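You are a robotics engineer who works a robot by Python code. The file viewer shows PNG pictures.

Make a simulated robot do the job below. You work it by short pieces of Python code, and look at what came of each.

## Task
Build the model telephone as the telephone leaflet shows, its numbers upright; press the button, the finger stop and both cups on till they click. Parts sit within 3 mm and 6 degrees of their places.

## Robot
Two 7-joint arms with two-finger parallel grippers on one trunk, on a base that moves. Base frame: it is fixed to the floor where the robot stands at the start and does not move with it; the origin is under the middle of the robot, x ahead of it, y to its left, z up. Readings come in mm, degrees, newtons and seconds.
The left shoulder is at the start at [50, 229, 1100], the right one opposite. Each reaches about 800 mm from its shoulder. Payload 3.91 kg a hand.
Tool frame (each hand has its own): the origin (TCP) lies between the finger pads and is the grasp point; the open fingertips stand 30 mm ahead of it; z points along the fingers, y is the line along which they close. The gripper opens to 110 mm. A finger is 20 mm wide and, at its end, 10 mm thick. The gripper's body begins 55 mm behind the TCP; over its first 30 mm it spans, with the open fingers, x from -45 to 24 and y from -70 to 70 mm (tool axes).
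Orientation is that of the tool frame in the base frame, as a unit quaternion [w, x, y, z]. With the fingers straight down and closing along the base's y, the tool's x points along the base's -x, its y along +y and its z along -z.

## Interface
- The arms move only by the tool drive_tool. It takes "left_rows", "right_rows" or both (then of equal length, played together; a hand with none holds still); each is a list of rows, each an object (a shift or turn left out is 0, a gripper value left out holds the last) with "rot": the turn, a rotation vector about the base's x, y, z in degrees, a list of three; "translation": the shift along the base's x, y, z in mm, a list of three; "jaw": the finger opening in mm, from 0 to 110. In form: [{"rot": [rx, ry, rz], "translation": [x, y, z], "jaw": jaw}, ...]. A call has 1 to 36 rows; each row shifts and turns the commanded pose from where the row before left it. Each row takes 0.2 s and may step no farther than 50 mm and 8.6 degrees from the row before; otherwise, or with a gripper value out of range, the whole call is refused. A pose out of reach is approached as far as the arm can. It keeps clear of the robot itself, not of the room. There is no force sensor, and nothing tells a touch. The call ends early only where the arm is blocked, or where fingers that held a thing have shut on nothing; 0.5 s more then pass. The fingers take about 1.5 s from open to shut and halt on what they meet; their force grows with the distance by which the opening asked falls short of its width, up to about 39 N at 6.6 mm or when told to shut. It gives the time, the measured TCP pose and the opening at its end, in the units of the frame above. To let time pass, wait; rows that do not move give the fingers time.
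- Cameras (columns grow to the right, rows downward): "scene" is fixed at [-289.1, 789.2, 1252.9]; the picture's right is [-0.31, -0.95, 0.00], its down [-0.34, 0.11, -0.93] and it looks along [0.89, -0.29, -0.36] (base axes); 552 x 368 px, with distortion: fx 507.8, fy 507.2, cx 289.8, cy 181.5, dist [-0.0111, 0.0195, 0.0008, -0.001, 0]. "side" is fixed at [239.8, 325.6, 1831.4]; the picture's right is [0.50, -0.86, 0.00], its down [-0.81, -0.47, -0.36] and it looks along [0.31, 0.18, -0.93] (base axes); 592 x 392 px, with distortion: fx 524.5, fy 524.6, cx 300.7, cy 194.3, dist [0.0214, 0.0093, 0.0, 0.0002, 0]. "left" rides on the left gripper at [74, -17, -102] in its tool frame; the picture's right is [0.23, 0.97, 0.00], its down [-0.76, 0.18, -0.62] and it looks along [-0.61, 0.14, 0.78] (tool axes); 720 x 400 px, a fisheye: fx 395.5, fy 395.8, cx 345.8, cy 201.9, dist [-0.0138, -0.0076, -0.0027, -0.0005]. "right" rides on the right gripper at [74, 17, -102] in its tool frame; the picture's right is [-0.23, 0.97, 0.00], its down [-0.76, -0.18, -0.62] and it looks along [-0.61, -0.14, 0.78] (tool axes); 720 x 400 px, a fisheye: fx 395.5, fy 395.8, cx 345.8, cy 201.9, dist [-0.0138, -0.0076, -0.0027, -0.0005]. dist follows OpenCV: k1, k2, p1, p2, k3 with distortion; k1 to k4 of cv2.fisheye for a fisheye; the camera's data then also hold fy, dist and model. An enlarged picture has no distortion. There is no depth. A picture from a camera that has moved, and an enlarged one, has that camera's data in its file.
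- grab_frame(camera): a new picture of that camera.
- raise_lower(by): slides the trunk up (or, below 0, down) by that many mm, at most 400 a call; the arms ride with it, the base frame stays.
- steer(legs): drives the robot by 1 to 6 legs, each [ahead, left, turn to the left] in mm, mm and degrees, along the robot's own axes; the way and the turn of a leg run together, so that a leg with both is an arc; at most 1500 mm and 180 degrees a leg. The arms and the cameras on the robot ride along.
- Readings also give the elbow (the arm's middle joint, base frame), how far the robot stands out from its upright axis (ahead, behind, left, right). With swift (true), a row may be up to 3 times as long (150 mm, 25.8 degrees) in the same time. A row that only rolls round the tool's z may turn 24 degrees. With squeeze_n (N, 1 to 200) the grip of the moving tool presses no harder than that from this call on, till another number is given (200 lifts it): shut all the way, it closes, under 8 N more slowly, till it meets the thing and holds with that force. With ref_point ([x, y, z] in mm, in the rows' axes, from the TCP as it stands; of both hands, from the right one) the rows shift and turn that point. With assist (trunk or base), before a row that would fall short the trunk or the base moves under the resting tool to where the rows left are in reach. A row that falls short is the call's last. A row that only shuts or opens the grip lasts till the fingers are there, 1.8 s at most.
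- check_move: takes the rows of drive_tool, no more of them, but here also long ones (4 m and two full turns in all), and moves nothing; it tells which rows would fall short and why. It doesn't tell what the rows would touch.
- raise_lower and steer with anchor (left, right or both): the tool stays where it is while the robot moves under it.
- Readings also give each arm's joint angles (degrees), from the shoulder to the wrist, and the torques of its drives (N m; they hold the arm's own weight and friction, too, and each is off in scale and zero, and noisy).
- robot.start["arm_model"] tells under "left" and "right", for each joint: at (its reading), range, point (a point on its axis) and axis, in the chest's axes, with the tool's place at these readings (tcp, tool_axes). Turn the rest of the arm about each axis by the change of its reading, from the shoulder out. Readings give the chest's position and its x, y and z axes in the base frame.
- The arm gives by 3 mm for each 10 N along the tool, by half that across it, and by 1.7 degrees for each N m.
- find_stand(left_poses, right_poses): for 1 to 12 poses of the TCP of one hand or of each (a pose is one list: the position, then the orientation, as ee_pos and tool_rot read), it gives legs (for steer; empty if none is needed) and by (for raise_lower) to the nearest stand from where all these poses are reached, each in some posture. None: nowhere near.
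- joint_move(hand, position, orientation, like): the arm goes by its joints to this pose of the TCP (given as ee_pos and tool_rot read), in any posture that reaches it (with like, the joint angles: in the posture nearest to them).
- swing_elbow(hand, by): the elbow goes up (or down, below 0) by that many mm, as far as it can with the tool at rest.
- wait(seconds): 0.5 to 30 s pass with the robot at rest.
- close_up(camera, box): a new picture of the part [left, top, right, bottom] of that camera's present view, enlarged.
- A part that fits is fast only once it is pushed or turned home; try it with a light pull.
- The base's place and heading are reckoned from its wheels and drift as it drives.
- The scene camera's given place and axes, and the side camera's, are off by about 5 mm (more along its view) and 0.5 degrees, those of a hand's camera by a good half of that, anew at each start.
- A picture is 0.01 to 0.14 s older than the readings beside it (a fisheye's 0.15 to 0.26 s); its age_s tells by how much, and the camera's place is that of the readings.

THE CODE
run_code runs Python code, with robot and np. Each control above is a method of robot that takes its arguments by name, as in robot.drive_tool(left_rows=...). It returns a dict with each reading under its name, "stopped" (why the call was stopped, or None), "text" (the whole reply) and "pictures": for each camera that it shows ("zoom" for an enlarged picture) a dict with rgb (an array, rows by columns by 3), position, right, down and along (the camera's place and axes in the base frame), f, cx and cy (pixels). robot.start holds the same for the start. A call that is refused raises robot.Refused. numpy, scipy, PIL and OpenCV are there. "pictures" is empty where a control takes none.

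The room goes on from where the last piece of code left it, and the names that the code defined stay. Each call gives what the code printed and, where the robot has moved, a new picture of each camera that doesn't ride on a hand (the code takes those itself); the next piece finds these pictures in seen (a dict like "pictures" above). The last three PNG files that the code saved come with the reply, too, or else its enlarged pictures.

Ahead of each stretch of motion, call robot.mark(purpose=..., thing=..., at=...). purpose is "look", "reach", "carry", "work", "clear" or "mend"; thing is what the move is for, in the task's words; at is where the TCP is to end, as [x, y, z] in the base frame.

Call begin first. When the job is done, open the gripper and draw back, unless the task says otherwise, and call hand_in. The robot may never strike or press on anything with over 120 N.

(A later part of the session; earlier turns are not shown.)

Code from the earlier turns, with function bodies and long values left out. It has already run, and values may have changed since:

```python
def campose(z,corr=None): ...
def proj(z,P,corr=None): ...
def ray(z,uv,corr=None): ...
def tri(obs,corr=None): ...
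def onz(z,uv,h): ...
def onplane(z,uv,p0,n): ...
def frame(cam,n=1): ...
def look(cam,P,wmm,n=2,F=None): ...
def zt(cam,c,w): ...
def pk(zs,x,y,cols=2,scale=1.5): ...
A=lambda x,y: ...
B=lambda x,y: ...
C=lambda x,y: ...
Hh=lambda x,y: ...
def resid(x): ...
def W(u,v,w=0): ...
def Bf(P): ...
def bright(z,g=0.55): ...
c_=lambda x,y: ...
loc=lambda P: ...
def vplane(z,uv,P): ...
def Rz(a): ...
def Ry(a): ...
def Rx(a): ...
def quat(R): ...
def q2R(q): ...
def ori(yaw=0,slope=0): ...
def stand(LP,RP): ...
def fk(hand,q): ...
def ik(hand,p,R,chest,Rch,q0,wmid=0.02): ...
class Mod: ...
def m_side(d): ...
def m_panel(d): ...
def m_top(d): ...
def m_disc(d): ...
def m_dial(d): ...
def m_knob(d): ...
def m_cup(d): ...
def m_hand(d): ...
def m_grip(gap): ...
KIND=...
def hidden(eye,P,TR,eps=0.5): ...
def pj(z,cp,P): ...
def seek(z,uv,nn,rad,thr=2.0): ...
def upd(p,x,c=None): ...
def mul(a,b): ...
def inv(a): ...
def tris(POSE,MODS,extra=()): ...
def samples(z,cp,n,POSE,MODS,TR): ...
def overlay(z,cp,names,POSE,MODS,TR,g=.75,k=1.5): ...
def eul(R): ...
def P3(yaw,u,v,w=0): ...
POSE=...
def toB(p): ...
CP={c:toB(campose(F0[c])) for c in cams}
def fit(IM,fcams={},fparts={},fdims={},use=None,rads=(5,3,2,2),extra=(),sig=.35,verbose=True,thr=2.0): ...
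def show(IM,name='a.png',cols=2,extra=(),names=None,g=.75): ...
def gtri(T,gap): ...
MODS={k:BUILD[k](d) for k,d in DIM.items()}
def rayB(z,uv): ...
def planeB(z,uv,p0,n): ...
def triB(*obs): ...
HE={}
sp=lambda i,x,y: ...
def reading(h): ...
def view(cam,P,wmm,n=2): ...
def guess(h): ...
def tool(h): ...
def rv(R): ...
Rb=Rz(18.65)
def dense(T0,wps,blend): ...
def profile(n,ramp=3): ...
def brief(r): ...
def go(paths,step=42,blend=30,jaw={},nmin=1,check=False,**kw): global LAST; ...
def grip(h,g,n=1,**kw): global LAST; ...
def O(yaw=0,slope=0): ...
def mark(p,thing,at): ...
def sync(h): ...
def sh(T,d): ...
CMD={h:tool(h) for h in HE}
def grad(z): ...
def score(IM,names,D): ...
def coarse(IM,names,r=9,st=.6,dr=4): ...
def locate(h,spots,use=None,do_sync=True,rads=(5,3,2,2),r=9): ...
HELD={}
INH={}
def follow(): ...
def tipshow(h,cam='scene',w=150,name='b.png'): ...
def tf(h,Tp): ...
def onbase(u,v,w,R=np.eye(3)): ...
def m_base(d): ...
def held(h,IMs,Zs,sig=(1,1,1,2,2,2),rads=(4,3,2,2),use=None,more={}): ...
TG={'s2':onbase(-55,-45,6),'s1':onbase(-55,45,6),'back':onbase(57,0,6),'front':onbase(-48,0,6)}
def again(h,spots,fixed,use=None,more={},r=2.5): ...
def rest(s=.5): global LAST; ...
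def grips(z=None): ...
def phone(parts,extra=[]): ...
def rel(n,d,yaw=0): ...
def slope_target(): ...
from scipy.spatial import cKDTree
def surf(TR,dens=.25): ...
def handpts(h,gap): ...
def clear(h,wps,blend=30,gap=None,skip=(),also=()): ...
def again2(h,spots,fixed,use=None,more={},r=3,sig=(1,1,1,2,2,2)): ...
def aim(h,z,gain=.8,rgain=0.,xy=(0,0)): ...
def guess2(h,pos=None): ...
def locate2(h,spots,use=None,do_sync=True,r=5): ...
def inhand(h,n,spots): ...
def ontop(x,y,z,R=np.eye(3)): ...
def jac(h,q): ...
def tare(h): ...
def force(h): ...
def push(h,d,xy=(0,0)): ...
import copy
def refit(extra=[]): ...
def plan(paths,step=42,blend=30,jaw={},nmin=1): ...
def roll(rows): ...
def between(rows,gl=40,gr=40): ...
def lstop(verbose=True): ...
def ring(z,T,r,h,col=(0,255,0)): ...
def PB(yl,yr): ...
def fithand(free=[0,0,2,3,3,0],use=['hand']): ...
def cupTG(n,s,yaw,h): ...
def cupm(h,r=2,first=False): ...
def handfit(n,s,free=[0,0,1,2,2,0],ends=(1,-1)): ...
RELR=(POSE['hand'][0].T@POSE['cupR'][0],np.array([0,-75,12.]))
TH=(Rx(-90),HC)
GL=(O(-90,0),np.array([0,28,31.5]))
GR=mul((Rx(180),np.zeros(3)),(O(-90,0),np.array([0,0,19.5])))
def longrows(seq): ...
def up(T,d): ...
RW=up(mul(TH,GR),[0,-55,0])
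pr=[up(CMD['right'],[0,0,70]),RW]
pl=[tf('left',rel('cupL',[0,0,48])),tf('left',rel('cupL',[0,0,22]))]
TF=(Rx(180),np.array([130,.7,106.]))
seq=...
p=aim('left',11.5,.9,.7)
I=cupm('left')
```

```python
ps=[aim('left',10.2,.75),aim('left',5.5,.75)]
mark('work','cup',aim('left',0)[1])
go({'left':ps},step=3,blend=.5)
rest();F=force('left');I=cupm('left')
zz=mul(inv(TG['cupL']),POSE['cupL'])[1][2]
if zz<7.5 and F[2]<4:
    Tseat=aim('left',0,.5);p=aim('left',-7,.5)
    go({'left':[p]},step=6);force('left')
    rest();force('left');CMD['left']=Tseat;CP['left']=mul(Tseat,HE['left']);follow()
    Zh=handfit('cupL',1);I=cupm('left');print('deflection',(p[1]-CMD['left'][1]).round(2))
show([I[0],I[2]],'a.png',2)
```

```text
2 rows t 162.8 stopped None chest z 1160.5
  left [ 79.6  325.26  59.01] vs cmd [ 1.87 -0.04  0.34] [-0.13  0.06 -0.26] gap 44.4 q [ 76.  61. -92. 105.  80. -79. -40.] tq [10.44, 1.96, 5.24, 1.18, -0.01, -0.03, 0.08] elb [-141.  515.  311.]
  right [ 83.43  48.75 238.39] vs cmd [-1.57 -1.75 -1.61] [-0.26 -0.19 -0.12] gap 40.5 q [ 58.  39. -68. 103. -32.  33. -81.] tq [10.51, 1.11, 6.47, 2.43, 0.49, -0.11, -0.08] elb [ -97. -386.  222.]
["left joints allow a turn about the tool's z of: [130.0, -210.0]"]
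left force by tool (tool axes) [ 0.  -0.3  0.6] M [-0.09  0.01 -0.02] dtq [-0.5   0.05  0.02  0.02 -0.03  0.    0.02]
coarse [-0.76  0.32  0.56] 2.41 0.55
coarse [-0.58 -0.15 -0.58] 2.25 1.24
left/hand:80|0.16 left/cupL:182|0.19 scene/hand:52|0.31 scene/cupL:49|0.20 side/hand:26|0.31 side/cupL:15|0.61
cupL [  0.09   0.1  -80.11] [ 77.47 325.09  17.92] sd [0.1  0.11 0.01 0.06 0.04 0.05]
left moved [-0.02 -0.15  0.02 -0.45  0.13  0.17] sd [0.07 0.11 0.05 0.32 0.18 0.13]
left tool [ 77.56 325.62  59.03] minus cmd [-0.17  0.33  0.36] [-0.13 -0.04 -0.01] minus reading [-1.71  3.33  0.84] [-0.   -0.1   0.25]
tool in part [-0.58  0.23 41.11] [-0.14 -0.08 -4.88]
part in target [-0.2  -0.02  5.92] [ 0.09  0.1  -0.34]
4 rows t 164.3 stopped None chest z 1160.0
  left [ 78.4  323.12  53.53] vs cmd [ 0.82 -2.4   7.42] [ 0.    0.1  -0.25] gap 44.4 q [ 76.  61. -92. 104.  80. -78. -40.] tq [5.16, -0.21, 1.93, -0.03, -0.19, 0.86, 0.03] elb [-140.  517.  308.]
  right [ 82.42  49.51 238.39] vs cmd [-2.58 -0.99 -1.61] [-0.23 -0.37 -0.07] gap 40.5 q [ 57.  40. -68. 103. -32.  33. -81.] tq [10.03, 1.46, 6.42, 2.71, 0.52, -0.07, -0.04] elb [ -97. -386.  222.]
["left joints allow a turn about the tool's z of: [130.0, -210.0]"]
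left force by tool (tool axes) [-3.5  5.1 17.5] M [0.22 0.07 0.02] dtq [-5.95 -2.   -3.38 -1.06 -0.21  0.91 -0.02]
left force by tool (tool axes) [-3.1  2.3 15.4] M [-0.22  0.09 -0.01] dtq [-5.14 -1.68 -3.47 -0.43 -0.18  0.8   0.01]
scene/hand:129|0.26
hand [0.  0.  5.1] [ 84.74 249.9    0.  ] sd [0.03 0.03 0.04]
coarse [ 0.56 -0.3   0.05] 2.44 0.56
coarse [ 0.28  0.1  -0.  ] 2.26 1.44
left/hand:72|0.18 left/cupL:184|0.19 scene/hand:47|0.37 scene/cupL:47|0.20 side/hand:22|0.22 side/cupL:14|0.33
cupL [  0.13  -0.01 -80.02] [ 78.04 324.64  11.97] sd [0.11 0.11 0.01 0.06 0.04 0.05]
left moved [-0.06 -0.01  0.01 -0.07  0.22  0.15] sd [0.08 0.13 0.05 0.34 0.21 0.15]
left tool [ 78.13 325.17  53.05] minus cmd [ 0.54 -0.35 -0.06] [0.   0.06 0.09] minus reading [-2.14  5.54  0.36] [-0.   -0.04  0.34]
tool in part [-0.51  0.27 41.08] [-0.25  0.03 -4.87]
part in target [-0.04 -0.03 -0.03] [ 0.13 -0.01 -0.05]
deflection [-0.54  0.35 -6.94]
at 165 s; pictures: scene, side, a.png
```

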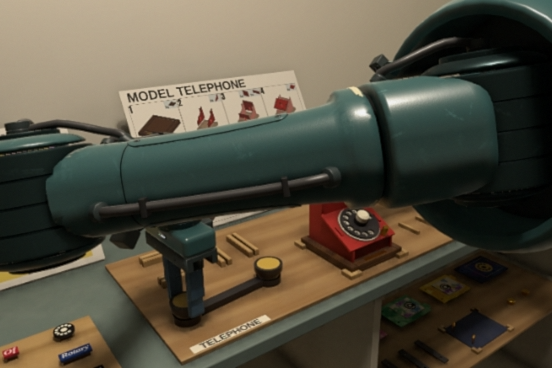

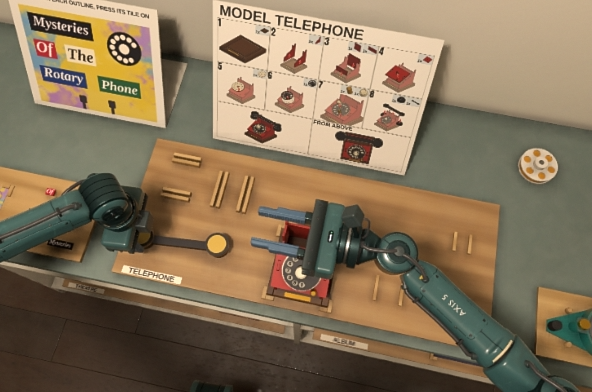

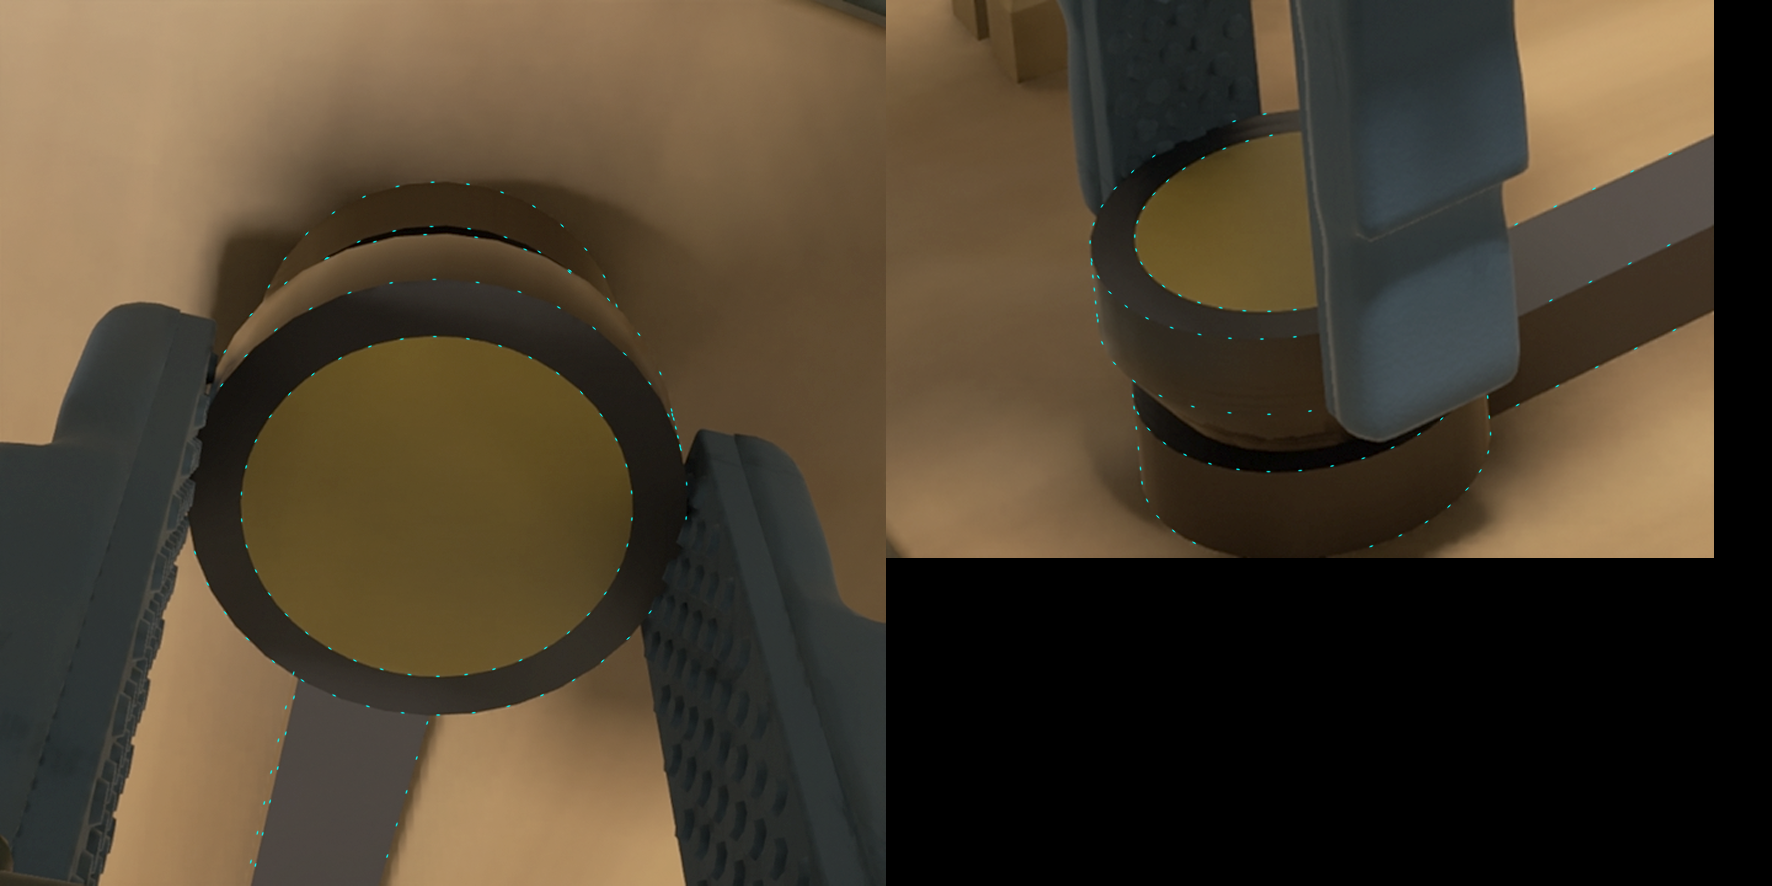

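```python
Tseat=CMD['left'];H0=POSE['hand']
p=push('left',-9.4)
mark('work','cup',Tseat[1]+[0,0,2.5])
go({'left':[p]});rest();force('left')
CMD['left']=(Tseat[0],Tseat[1]+[0,0,2.5]);CP['left']=mul(CMD['left'],HE['left']);follow()
c=TG['cupL'][1];e=mul(H0,(np.eye(3),np.array([0,-62,12.])))[1]
Zs=[view('scene',c+[0,0,10],110),view('scene',e,120),view('side',c+[0,0,12],110),view('side',e,120)]
show(Zs[:2],'a.png',2)
fit(Zs,{},{'hand':[1,1,1,2,2,3],'cupR':[.5,.5,.01,2,2,2],'cupL':[.5,.5,.01,2,2,2]},use=['hand','cupR','cupL'],rads=(20,14,9,6,4,3,2))
for n in ('cupL','cupR'): print(n,'on handset',mul(inv(POSE['hand']),POSE[n])[1])
show(Zs,'b.png',2)
```

```text
1 rows t 165.5 stopped None chest z 1160.4
  left [ 76.27 327.49  56.65] vs cmd [-1.88  2.32 -5.8 ] [ 0.18  0.18 -0.34] gap 44.4 q [ 76.  61. -92. 105.  80. -79. -40.] tq [11.27, 1.57, 5.59, 1.16, 0.01, -0.03, 0.1] elb [-140.  516.  311.]
  right [ 82.39  49.73 237.59] vs cmd [-2.61 -0.77 -2.41] [-0.22 -0.25 -0.06] gap 40.5 q [ 58.  40. -68. 103. -32.  33. -81.] tq [10.7, 1.59, 6.48, 2.62, 0.49, -0.15, -0.08] elb [ -94. -386.  225.]
["left joints allow a turn about the tool's z of: [130.0, -210.0]"]
left force by tool (tool axes) [-1.   1.   0.6] M [ 0.13  0.14 -0.01] dtq [-0.25 -0.47  0.15 -0.03 -0.01  0.06  0.01]
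scene/hand:121|0.22 scene/cupL:51|0.19 scene/cupR:98|0.32 side/hand:62|0.17 side/cupL:14|0.23 side/cupR:105|0.27
hand [0.24 0.   5.19] [ 84.02 250.82   2.53] sd [0.04 0.13 0.03 0.04 0.04 0.04]
cupR [ 0.1  -0.16 50.11] [ 90.71 176.06  14.38] sd [0.12 0.11 0.01 0.04 0.04 0.03]
cupL [  0.05   0.04 -80.02] [ 77.2  325.44  14.97] sd [0.21 0.16 0.01 0.09 0.09 0.06]
cupL on handset [-0.04 74.99 12.12]
cupR on handset [ -0.09 -75.    12.16]
at 166 s; pictures: scene, side, a.png, b.png
```

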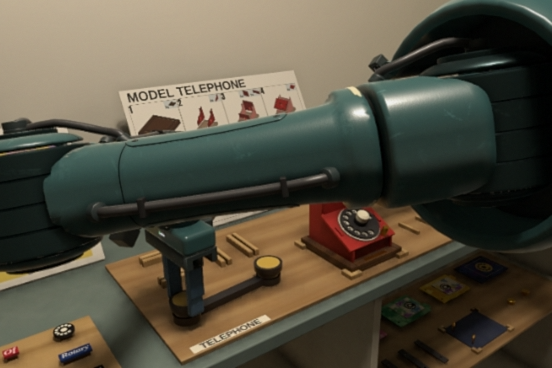

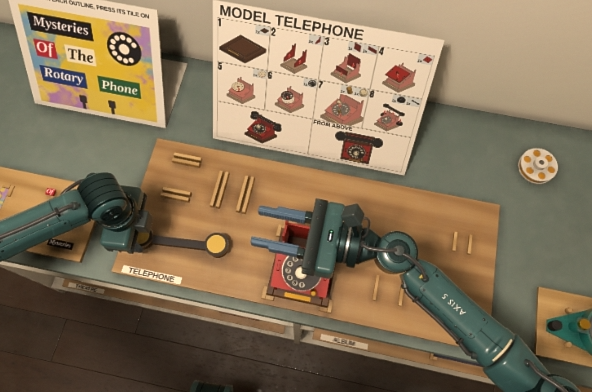

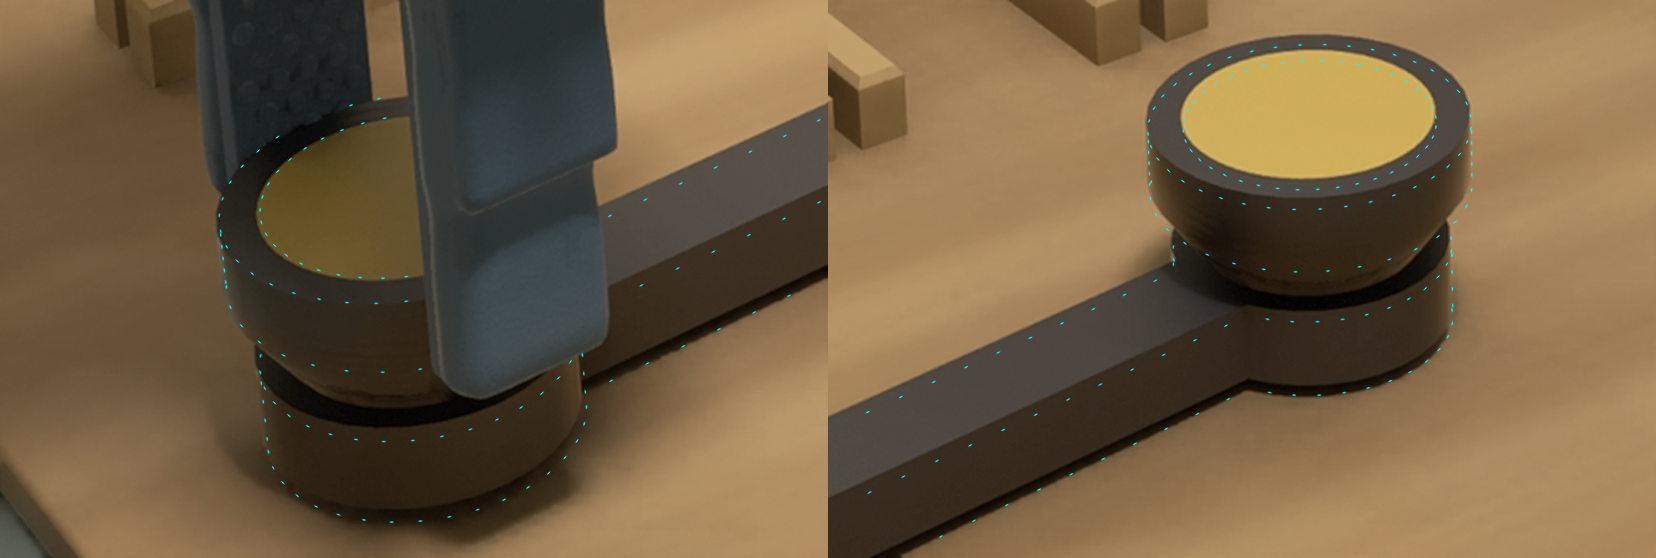

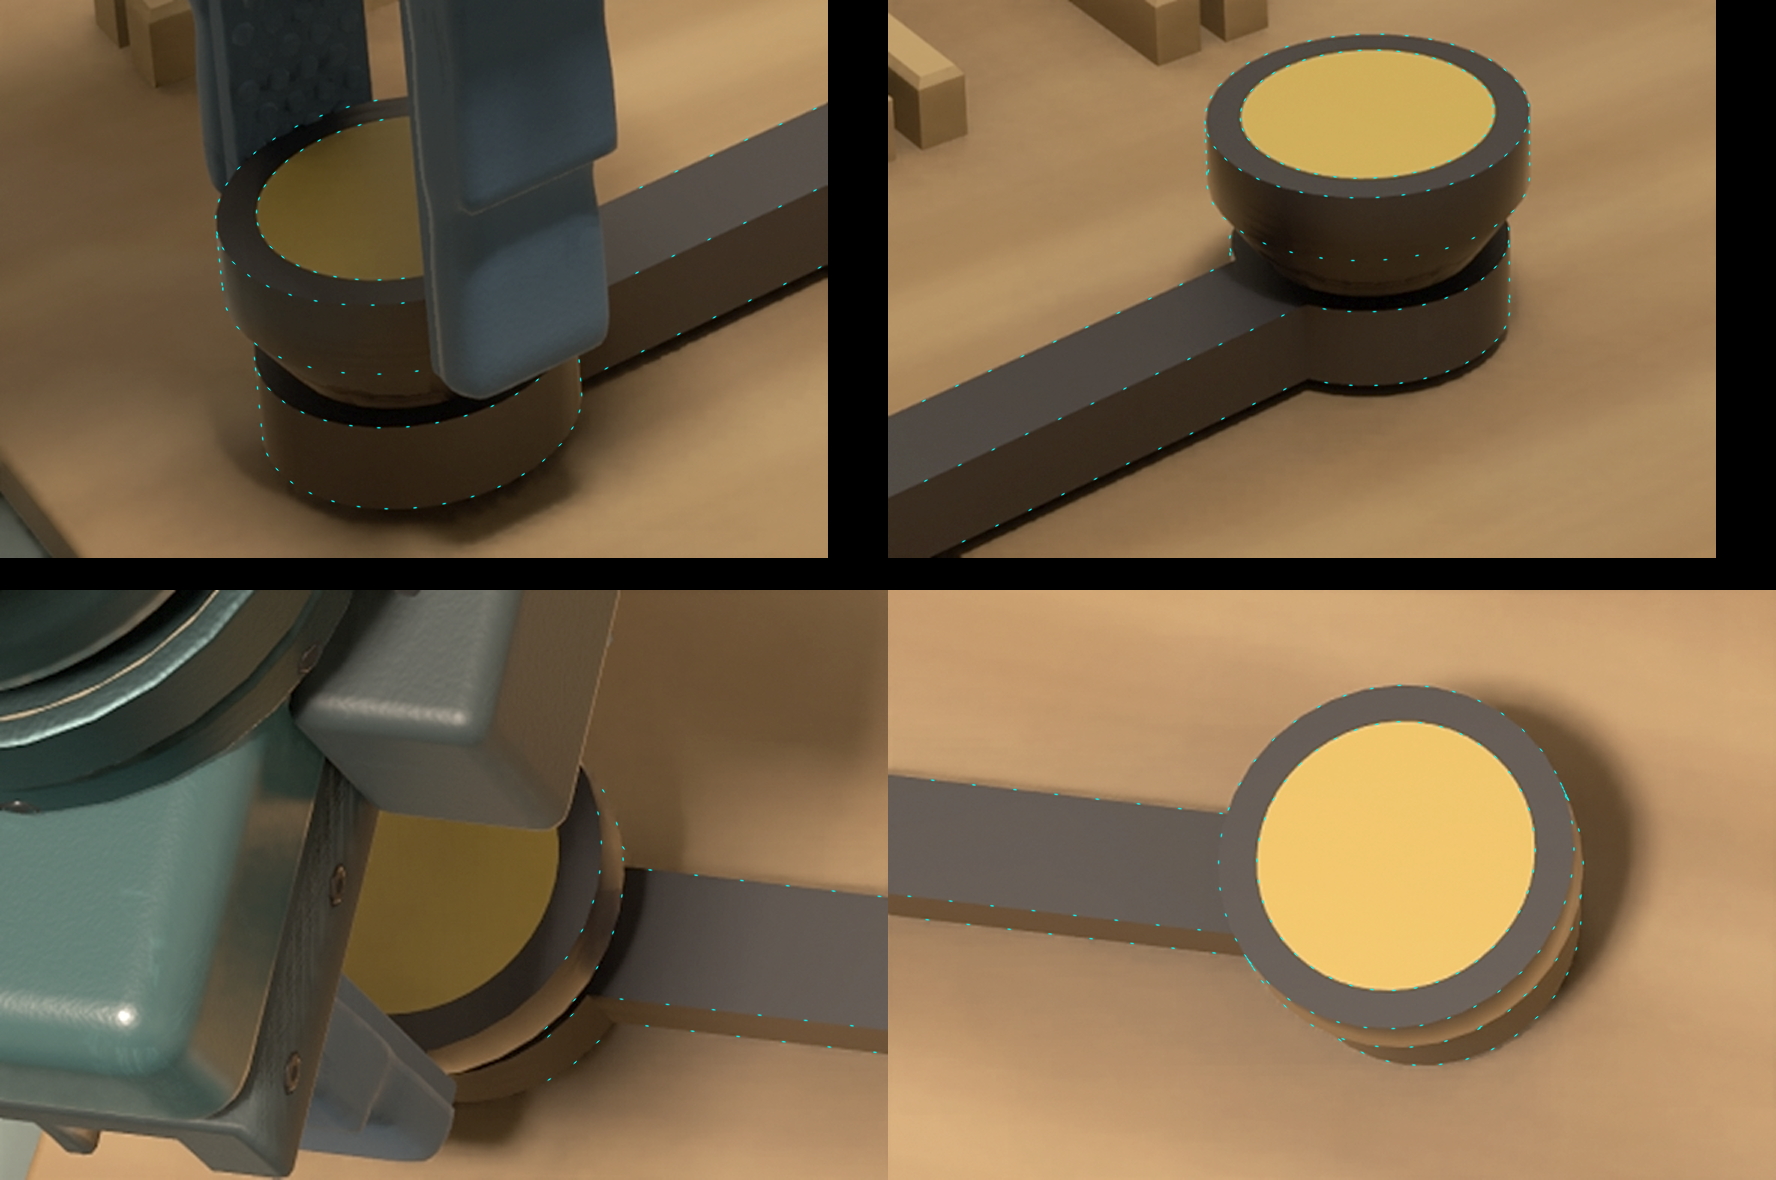

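```python
CMD['left']=tf('left',POSE['cupL'])
p=push('left',3.0)
mark('work','cup',p[1])
go({'left':[p]});force('left')
mark('clear','cup',p[1])
grip('left',58);HELD.pop('left');TG.pop('cupL');guess2('left')
RELL=(np.eye(3),np.array([0,75,12.]))
def cups(): POSE['cupR']=mul(POSE['hand'],RELR);POSE['cupL']=mul(POSE['hand'],RELL)
POSE['hand']=(Rz(5.19),np.array([84.1,250.7,0.]));cups()
Zh=fithand();cups()
GL=(O(-90,0),np.array([0,28,32.5]))
p=mul(POSE['hand'],GL);clear('left',[p],gap=58)
mark('reach','handset',p[1])
go({'left':[p]},step=25);rest()
K=locate2('left',[(mul(POSE['hand'],(np.eye(3),np.array([0,50,15.])))[1],130)],use=['hand','cupL'],r=3)
print('tool in handset',mul(inv(POSE['hand']),CMD['left'])[1])
Zh=fithand();cups()
show(K+Zh[:1],'a.png',2)
m=MODS[KIND['hand']];print({k:(type(v).__name__,np.shape(v) if isinstance(v,np.ndarray) else len(v)) for k,v in vars(m).items()},[k for k in dir(m) if not k.startswith('_')],KIND)
```

```text
1 rows t 166.4 stopped None chest z 1160.6
  left [ 75.19 325.21  52.95] vs cmd [-2.15 -0.74 -0.1 ] [-0.01  0.12 -0.34] gap 44.4 q [ 75.  61. -92. 105.  79. -78. -40.] tq [10.34, 1.88, 5.44, 0.96, 0.05, 0.09, 0.04] elb [-139.  517.  310.]
  right [ 82.52  49.8  237.39] vs cmd [-2.48 -0.7  -2.61] [-0.39 -0.28 -0.12] gap 40.5 q [ 58.  40. -68. 103. -32.  33. -81.] tq [10.19, 0.74, 6.38, 2.49, 0.48, -0.08, -0.1] elb [ -95. -387.  225.]
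["left joints allow a turn about the tool's z of: [130.0, -210.0]"]
left force by tool (tool axes) [ 0.3 -0.   1.1] M [-0.07 -0.2   0.01] dtq [-0.77  0.09  0.13 -0.07  0.03  0.14 -0.01]
t 167.0 left gap 58.5 None pos vs cmd [-2.15 -0.74 -0.1 ]
scene/hand:120|0.26 side/hand:81|0.29
hand [0.   0.   5.14] [ 83.4  249.77   0.  ] sd [0.02 0.02 0.04]
hand clear [6, 6, 5, 6, 6, 5, 6, 6, 6, 7, 7, 8, 9, 10, 11, 10, 9, 8, 7, 6, 6, 5, 4, 3, 2]
4 rows t 168.3 stopped None chest z 1160.2
  left [ 79.85 278.99  32.55] vs cmd [-1.04  1.33  0.05] [ 0.04  0.32 -0.38] gap 58.5 q [ 75.  54. -94. 104.  77. -76. -33.] tq [11.26, 1.24, 5.32, 1.52, 0.04, -0.09, 0.09] elb [-110.  491.  296.]
  right [ 82.45  49.92 237.49] vs cmd [-2.55 -0.58 -2.51] [-0.35 -0.35 -0.19] gap 40.5 q [ 58.  40. -68. 103. -32.  33. -81.] tq [10.57, 1.61, 6.34, 2.56, 0.5, -0.1, -0.12] elb [ -94. -385.  222.]
["left joints allow a turn about the tool's z of: [140.0, -210.0]"]
coarse [-0.09  0.8   0.05] 3.35 0.59
left/hand:30|0.06 left/cupL:73|0.14
left moved [ 0.02 -0.06  0.08 -0.09 -0.28 -0.47] sd [0.11 0.1  0.05 0.19 0.22 0.12]
left tool [ 80.65 277.23  32.16] minus cmd [-0.24 -0.43 -0.34] [ 0.08  0.22 -0.01] minus reading [-1.5   3.94 -0.34] [ 0.05 -0.1   0.36]
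tool in handset [-0.28 27.59 32.16]
scene/hand:114|0.24 side/hand:42|0.22
hand [0.   0.   5.15] [ 83.4  249.76   0.  ] sd [0.03 0.03 0.04]
{'P': ('ndarray', (232, 3)), 'T': ('ndarray', (232, 3)), 'tri': ('ndarray', (252, 3, 3)), 'cyl': ('list', 4)} ['P', 'T', 'box', 'circ', 'cyl', 'done', 'drum', 'loop', 'pts', 'rect', 'seg', 'solid', 'tri'] {'base': 'base', 's1': 'side', 's2': 'side', 'back': 'back', 'front': 'front', 'top': 'top', 'disc': 'disc', 'dial': 'dial', 'button': 'button', 'stop': 'stop', 'cupL': 'cup', 'cupR': 'cup', 'hand': 'hand'}
at 169 s; pictures: scene, side, a.png
```

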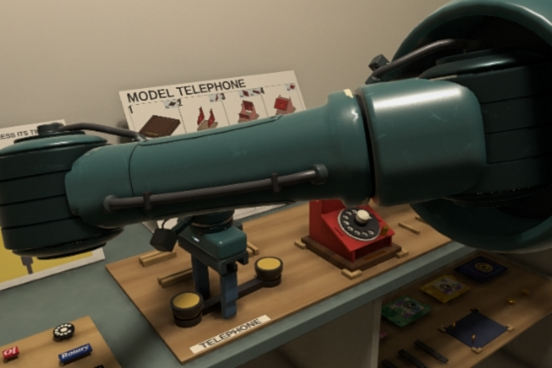

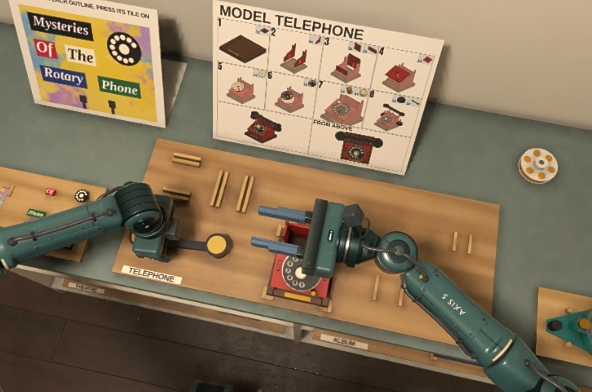

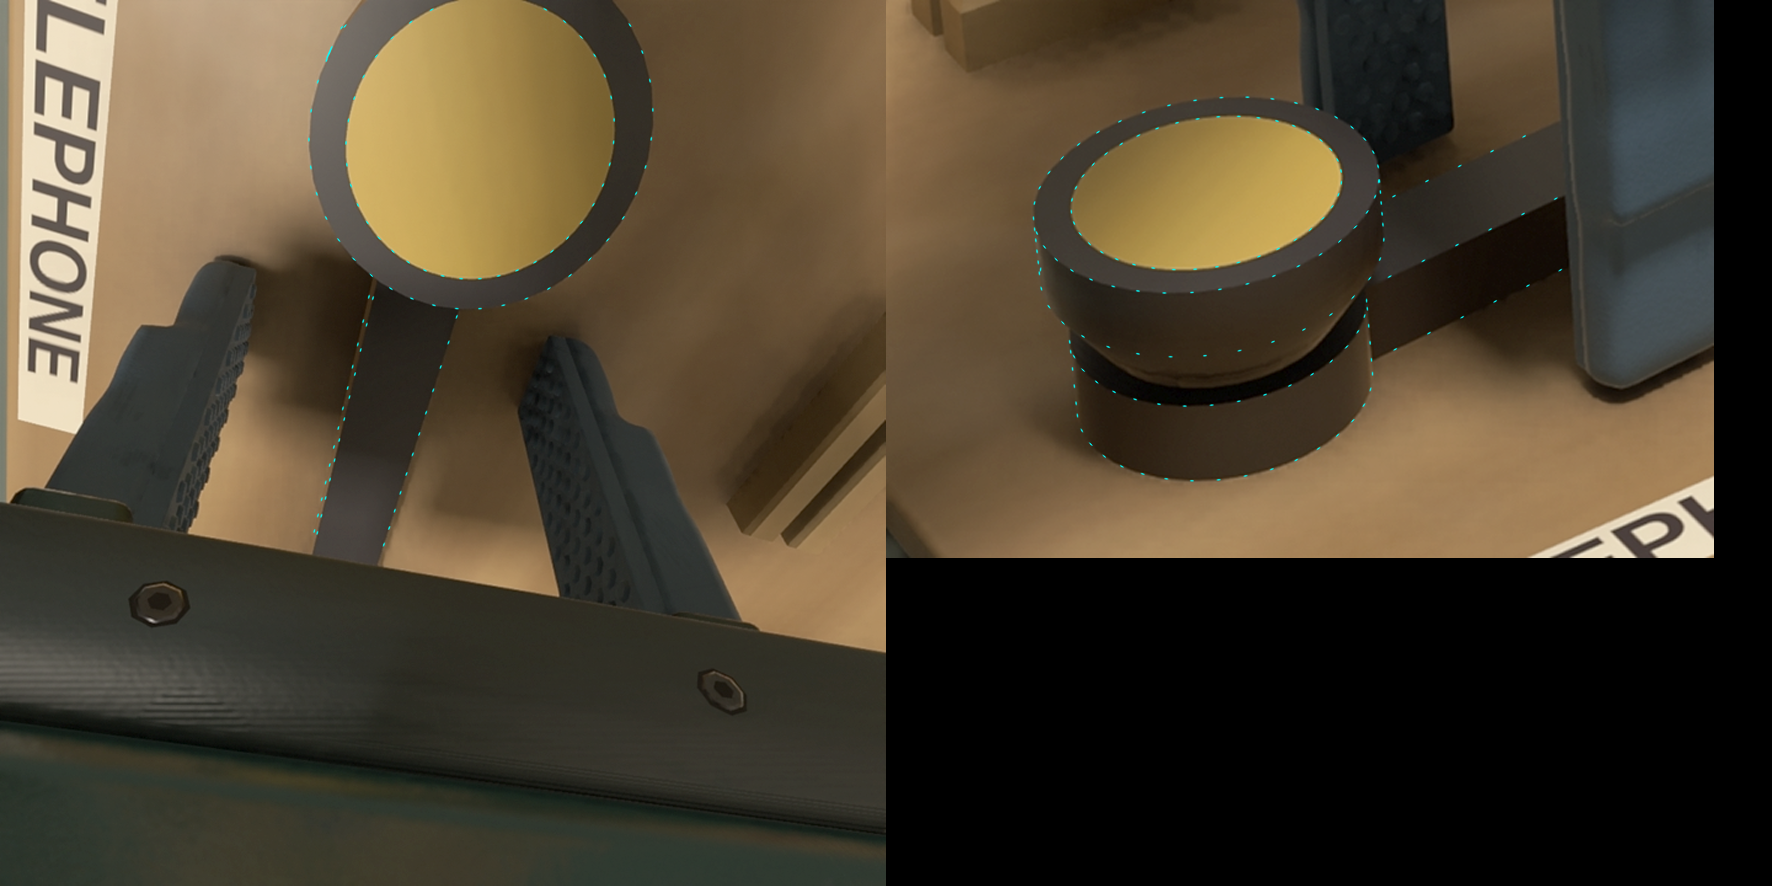

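```python
grip('left',0);rest()
mh=MODS['hand'];mc=MODS['cup'];print(mh.cyl,mc.cyl)
```

```text
t 170.1 left gap 14.6 None pos vs cmd [-0.03 -0.09  0.1 ]
[(0, 75, 20, 0, 12, 4), (0, 75, 4, 12, 20, 5), (0, -75, 20, 0, 12, 4), (0, -75, 4, 12, 20, 5)] [(0, 0, 23, 10, 20, 5)]
at 171 s; pictures: scene, side
```

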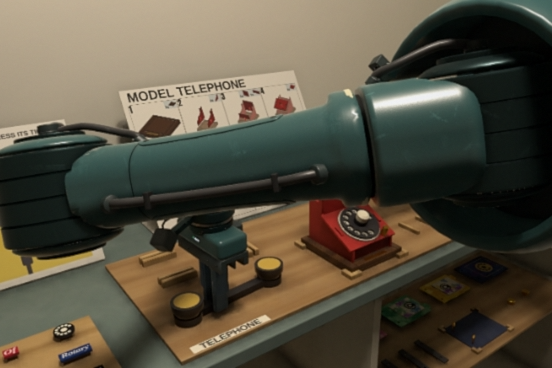

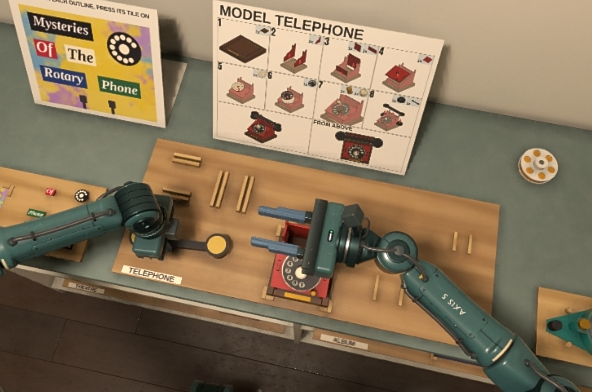

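```python
mm=copy.deepcopy(mh)
keep=np.hypot(mh.P[:,0],np.abs(mh.P[:,1])-75)>6
offs=[np.array([0,s*75,12.]) for s in (1,-1)]
mm.P=np.vstack([mh.P[keep]]+[mc.P+o for o in offs]);mm.T=np.vstack([mh.T[keep],mc.T,mc.T])
mm.tri=np.concatenate([mh.tri]+[mc.tri+o for o in offs])
mm.cyl=[mh.cyl[0],mh.cyl[2],(0,75,23,22,32,5),(0,-75,23,22,32,5)]
MODS['hand']=mm;POSE.pop('cupL');POSE.pop('cupR');ONHAND=[]
Zh=fithand([.3,.3,1,2,2,.3])
K=inhand('left','hand',[(mul(POSE['hand'],(np.eye(3),np.array([0,55,15.])))[1],130)])
print(mul(inv(POSE['hand']),CMD['left'])[1])
guess2('right');CMD['right']=tool('right');print(CMD['right'])
TH=(Rx(-90),np.array([CMD['right'][1][0],118,CMD['right'][1][2]]))
pl=[up(CMD['left'],[0,0,70]),tf('left',(Rx(-70),TH[1]+[0,45,-15])),tf('left',TH)]
clear('left',pl)
T=between(plan({'left':pl},45),16,40)
Hp=surf(mm.tri,.1)@INH['left'][0].T+INH['left'][1];RP=cKDTree(handpts('right',40)@CMD['right'][0].T+CMD['right'][1])
print('handset to right hand',[int(RP.query(Hp@a[0].T+a[1])[0].min()) for a in T['left']])
go({'left':pl},step=45,check=True)
```

```text
scene/hand:290|0.22 side/hand:148|0.18
hand [0.04 0.08 5.32] [ 82.94 249.74   0.01] sd [0.02 0.05 0.02 0.04 0.02 0.03]
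coarse [ 0.  0. -0.] 3.72 0.65
left/hand:82|0.12
left moved [ 0.01 -0.01  0.05 -0.13 -0.09  0.17] sd [0.1  0.09 0.06 0.17 0.19 0.11]
left tool [ 80.59 277.12  32.33] minus cmd [-0.07 -0.11  0.17] [-0.03 -0.11 -0.03] minus reading [-1.54  3.93 -0.17] [ 0.04 -0.05  0.33]
hand in tool [-27.52  -0.02  32.29] [ 0. -0. -1.]
[ 0.15 27.5  32.3 ]
(array([[-0.,  1., -0.],
       [ 0.,  0.,  1.],
       [ 1.,  0., -0.]]), array([ 83.76,  50.15, 238.64]))
hand clear [2, 25, 49, 67, 78, 84, 90, 96, 103, 109, 116, 123, 131, 138, 145, 153, 152, 149, 146, 142, 136, 129, 122, 115, 108]
part clear [0, 23, 47, 63, 72, 74, 75, 78, 80, 83, 86, 90, 94, 98, 103, 108, 113, 119, 125, 131, 135, 125, 111, 97, 84]
hands apart [141, 133, 132, 135, 140, 145, 152, 150, 134, 118, 104, 91, 72, 55, 44, 40]
handset to right hand [200, 178, 139, 109, 86, 68, 56, 43, 42, 46, 59, 66, 61, 50, 42, 39]
16 rows every row is in reach
at 171 s; pictures: scene, side, 1201_zoom.png, 1202_zoom.png, 1203_zoom.png
```

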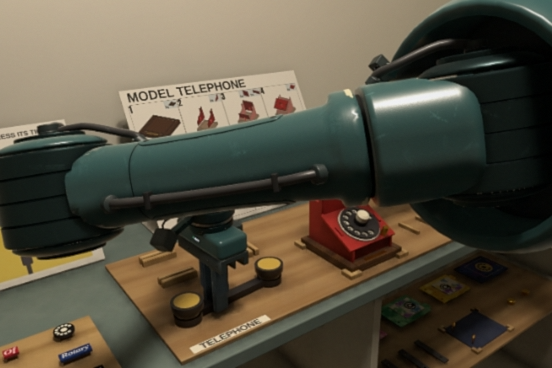

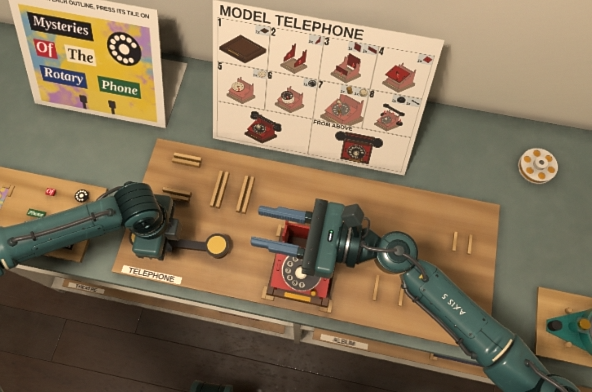

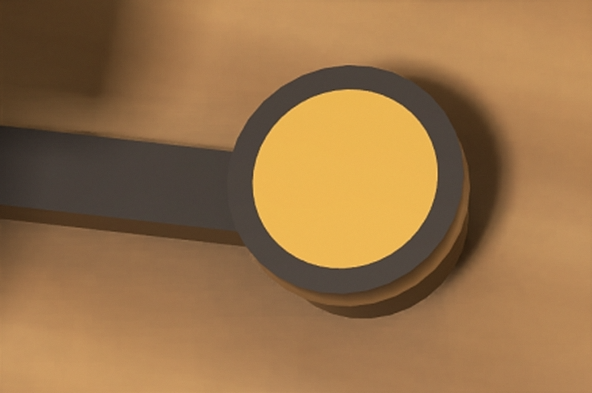

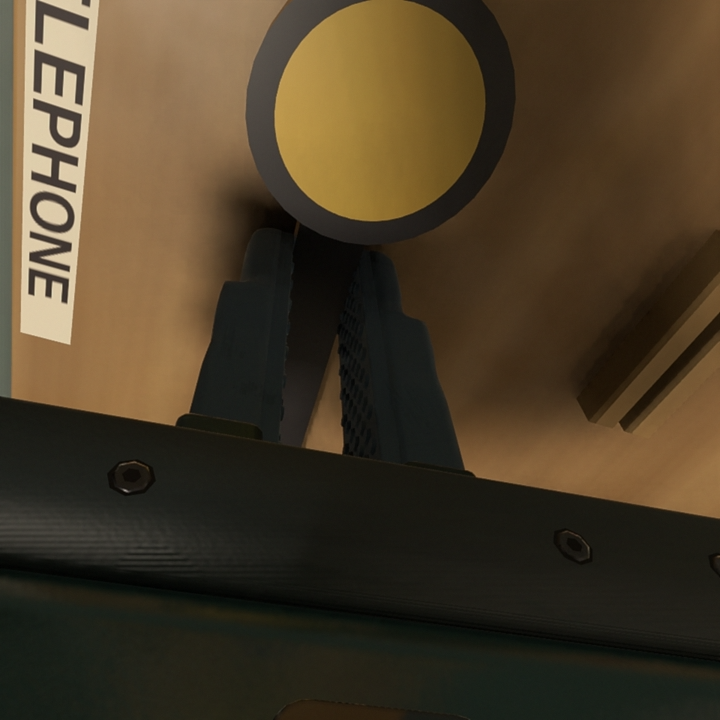

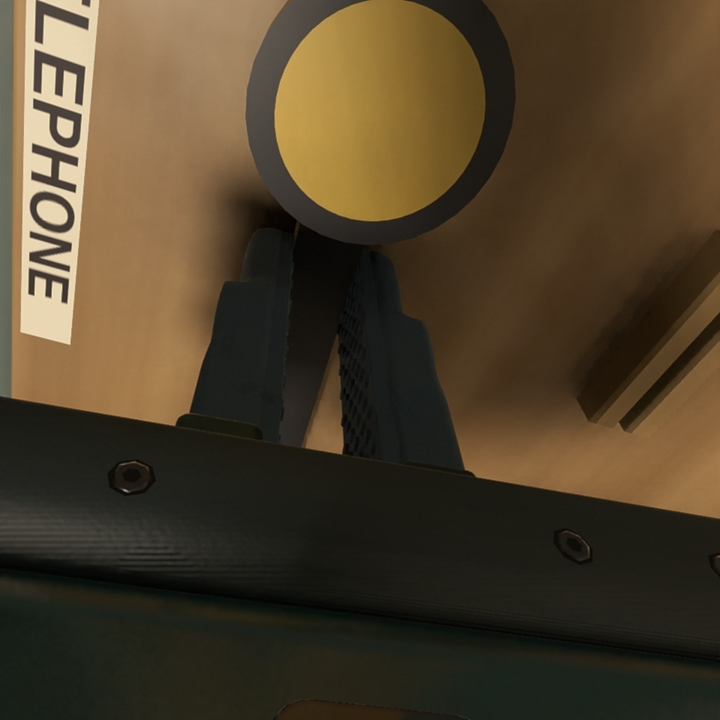

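```python
TH=(Rx(-90),np.array([CMD['right'][1][0],110,CMD['right'][1][2]]))
pl=[up(CMD['left'],[0,0,70]),tf('left',(Rx(-70),TH[1]+[0,50,-15])),tf('left',TH)]
mark('carry','handset',pl[-1][1])
go({'left':pl},step=45);rest();guess2('left');guess2('right');tare('left');tare('right')
def hover(r=5):
    c=POSE['hand'][1]
    Zs=[view('side',c+[0,10,50],130),view('side',c+[0,0,-30],170)]
    CP['left']=sh(CP['left'],coarse(Zs,['hand'],r=r,st=.4,dr=2));follow()
    IL=[view('left',c+[0,15,-55],130)]
    IR=[view('right',c+[0,0,0],110),view('right',c+[0,0,60],120)]
    CP['right']=sh(CP['right'],-coarse(IR,['hand'],r,st=.4,dr=3))
    fit(Zs+IR+IL,{'right':(.2,1.5),'left':(.2,1.5)},{'hand':[.5,.5,.5,1.5,1.5,1.5]},use=['hand'],rads=(6,4,3,2,2))
    for h in ('left','right'):
        sync(h);e=mul(inv(POSE['hand']),CMD[h]);print(h,'tool in handset',e[1].round(2),rv(e[0]@(GL if h=='left' else GR)[0].T).round(2))
    return Zs+IR
I=hover();INH['left']=mul(inv(CMD['left']),POSE['hand']);show(I,'a.png',2)
```

```text
16 rows t 174.3 stopped None chest z 1160.0
  left [ 84.   142.14 211.33] vs cmd [ 0.1  -0.16  0.19] [ 0.28 -0.05  0.02] gap 14.6 q [ 41.  54. -51. 100. 152. -53. -88.] tq [10.84, 4.44, 5.32, 2.93, 0.89, 0.02, 0.1] elb [-163.  498.  213.]
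  right [ 82.55  49.89 237.29] vs cmd [-1.21 -0.26 -1.36] [ 0.05 -0.07 -0.1 ] gap 40.5 q [ 58.  40. -68. 103. -32.  33. -81.] tq [10.74, 1.36, 6.29, 2.36, 0.56, -0.08, -0.12] elb [ -93. -385.  224.]
["left joints allow a turn about the tool's z of: [110.0, -270.0]"]
coarse [1.78 0.3  2.75] 2.62 0.29
coarse [-0.3   0.8  -4.18] 2.84 0.4
side/hand:345|0.14 right/hand:220|0.12 left/hand:81|0.24
hand [-89.69  -0.2    0.1 ] [ 85.67 110.22 240.36] sd [0.02 0.03 0.06 0.14 0.1  0.48]
right moved [-0.12  0.09  0.01  0.25  0.43 -0.52] sd [0.12 0.03 0.1  0.32 0.34 0.61]
left moved [ 0.01  0.25  0.03 -0.19  0.22 -0.87] sd [0.18 0.08 0.17 0.33 0.18 0.57]
left tool [ 85.87 142.75 213.01] minus cmd [1.96 0.45 1.87] [0.37 0.1  0.17] minus reading [0.43 4.5  1.52] [0.04 0.21 0.31]
left tool in handset [ 0.15 27.53 32.37] [ 0.09 -0.05  0.07]
right tool [ 83.6   49.43 241.43] minus cmd [-0.16 -0.72  2.78] [-0.14 -0.02  0.12] minus reading [0.49 3.17 2.13] [-0.12  0.09  0.18]
right tool in handset [ -2.17  -1.4  -60.78] [-0.71 -0.08 -0.  ]
at 175 s; pictures: scene, side, a.png
```

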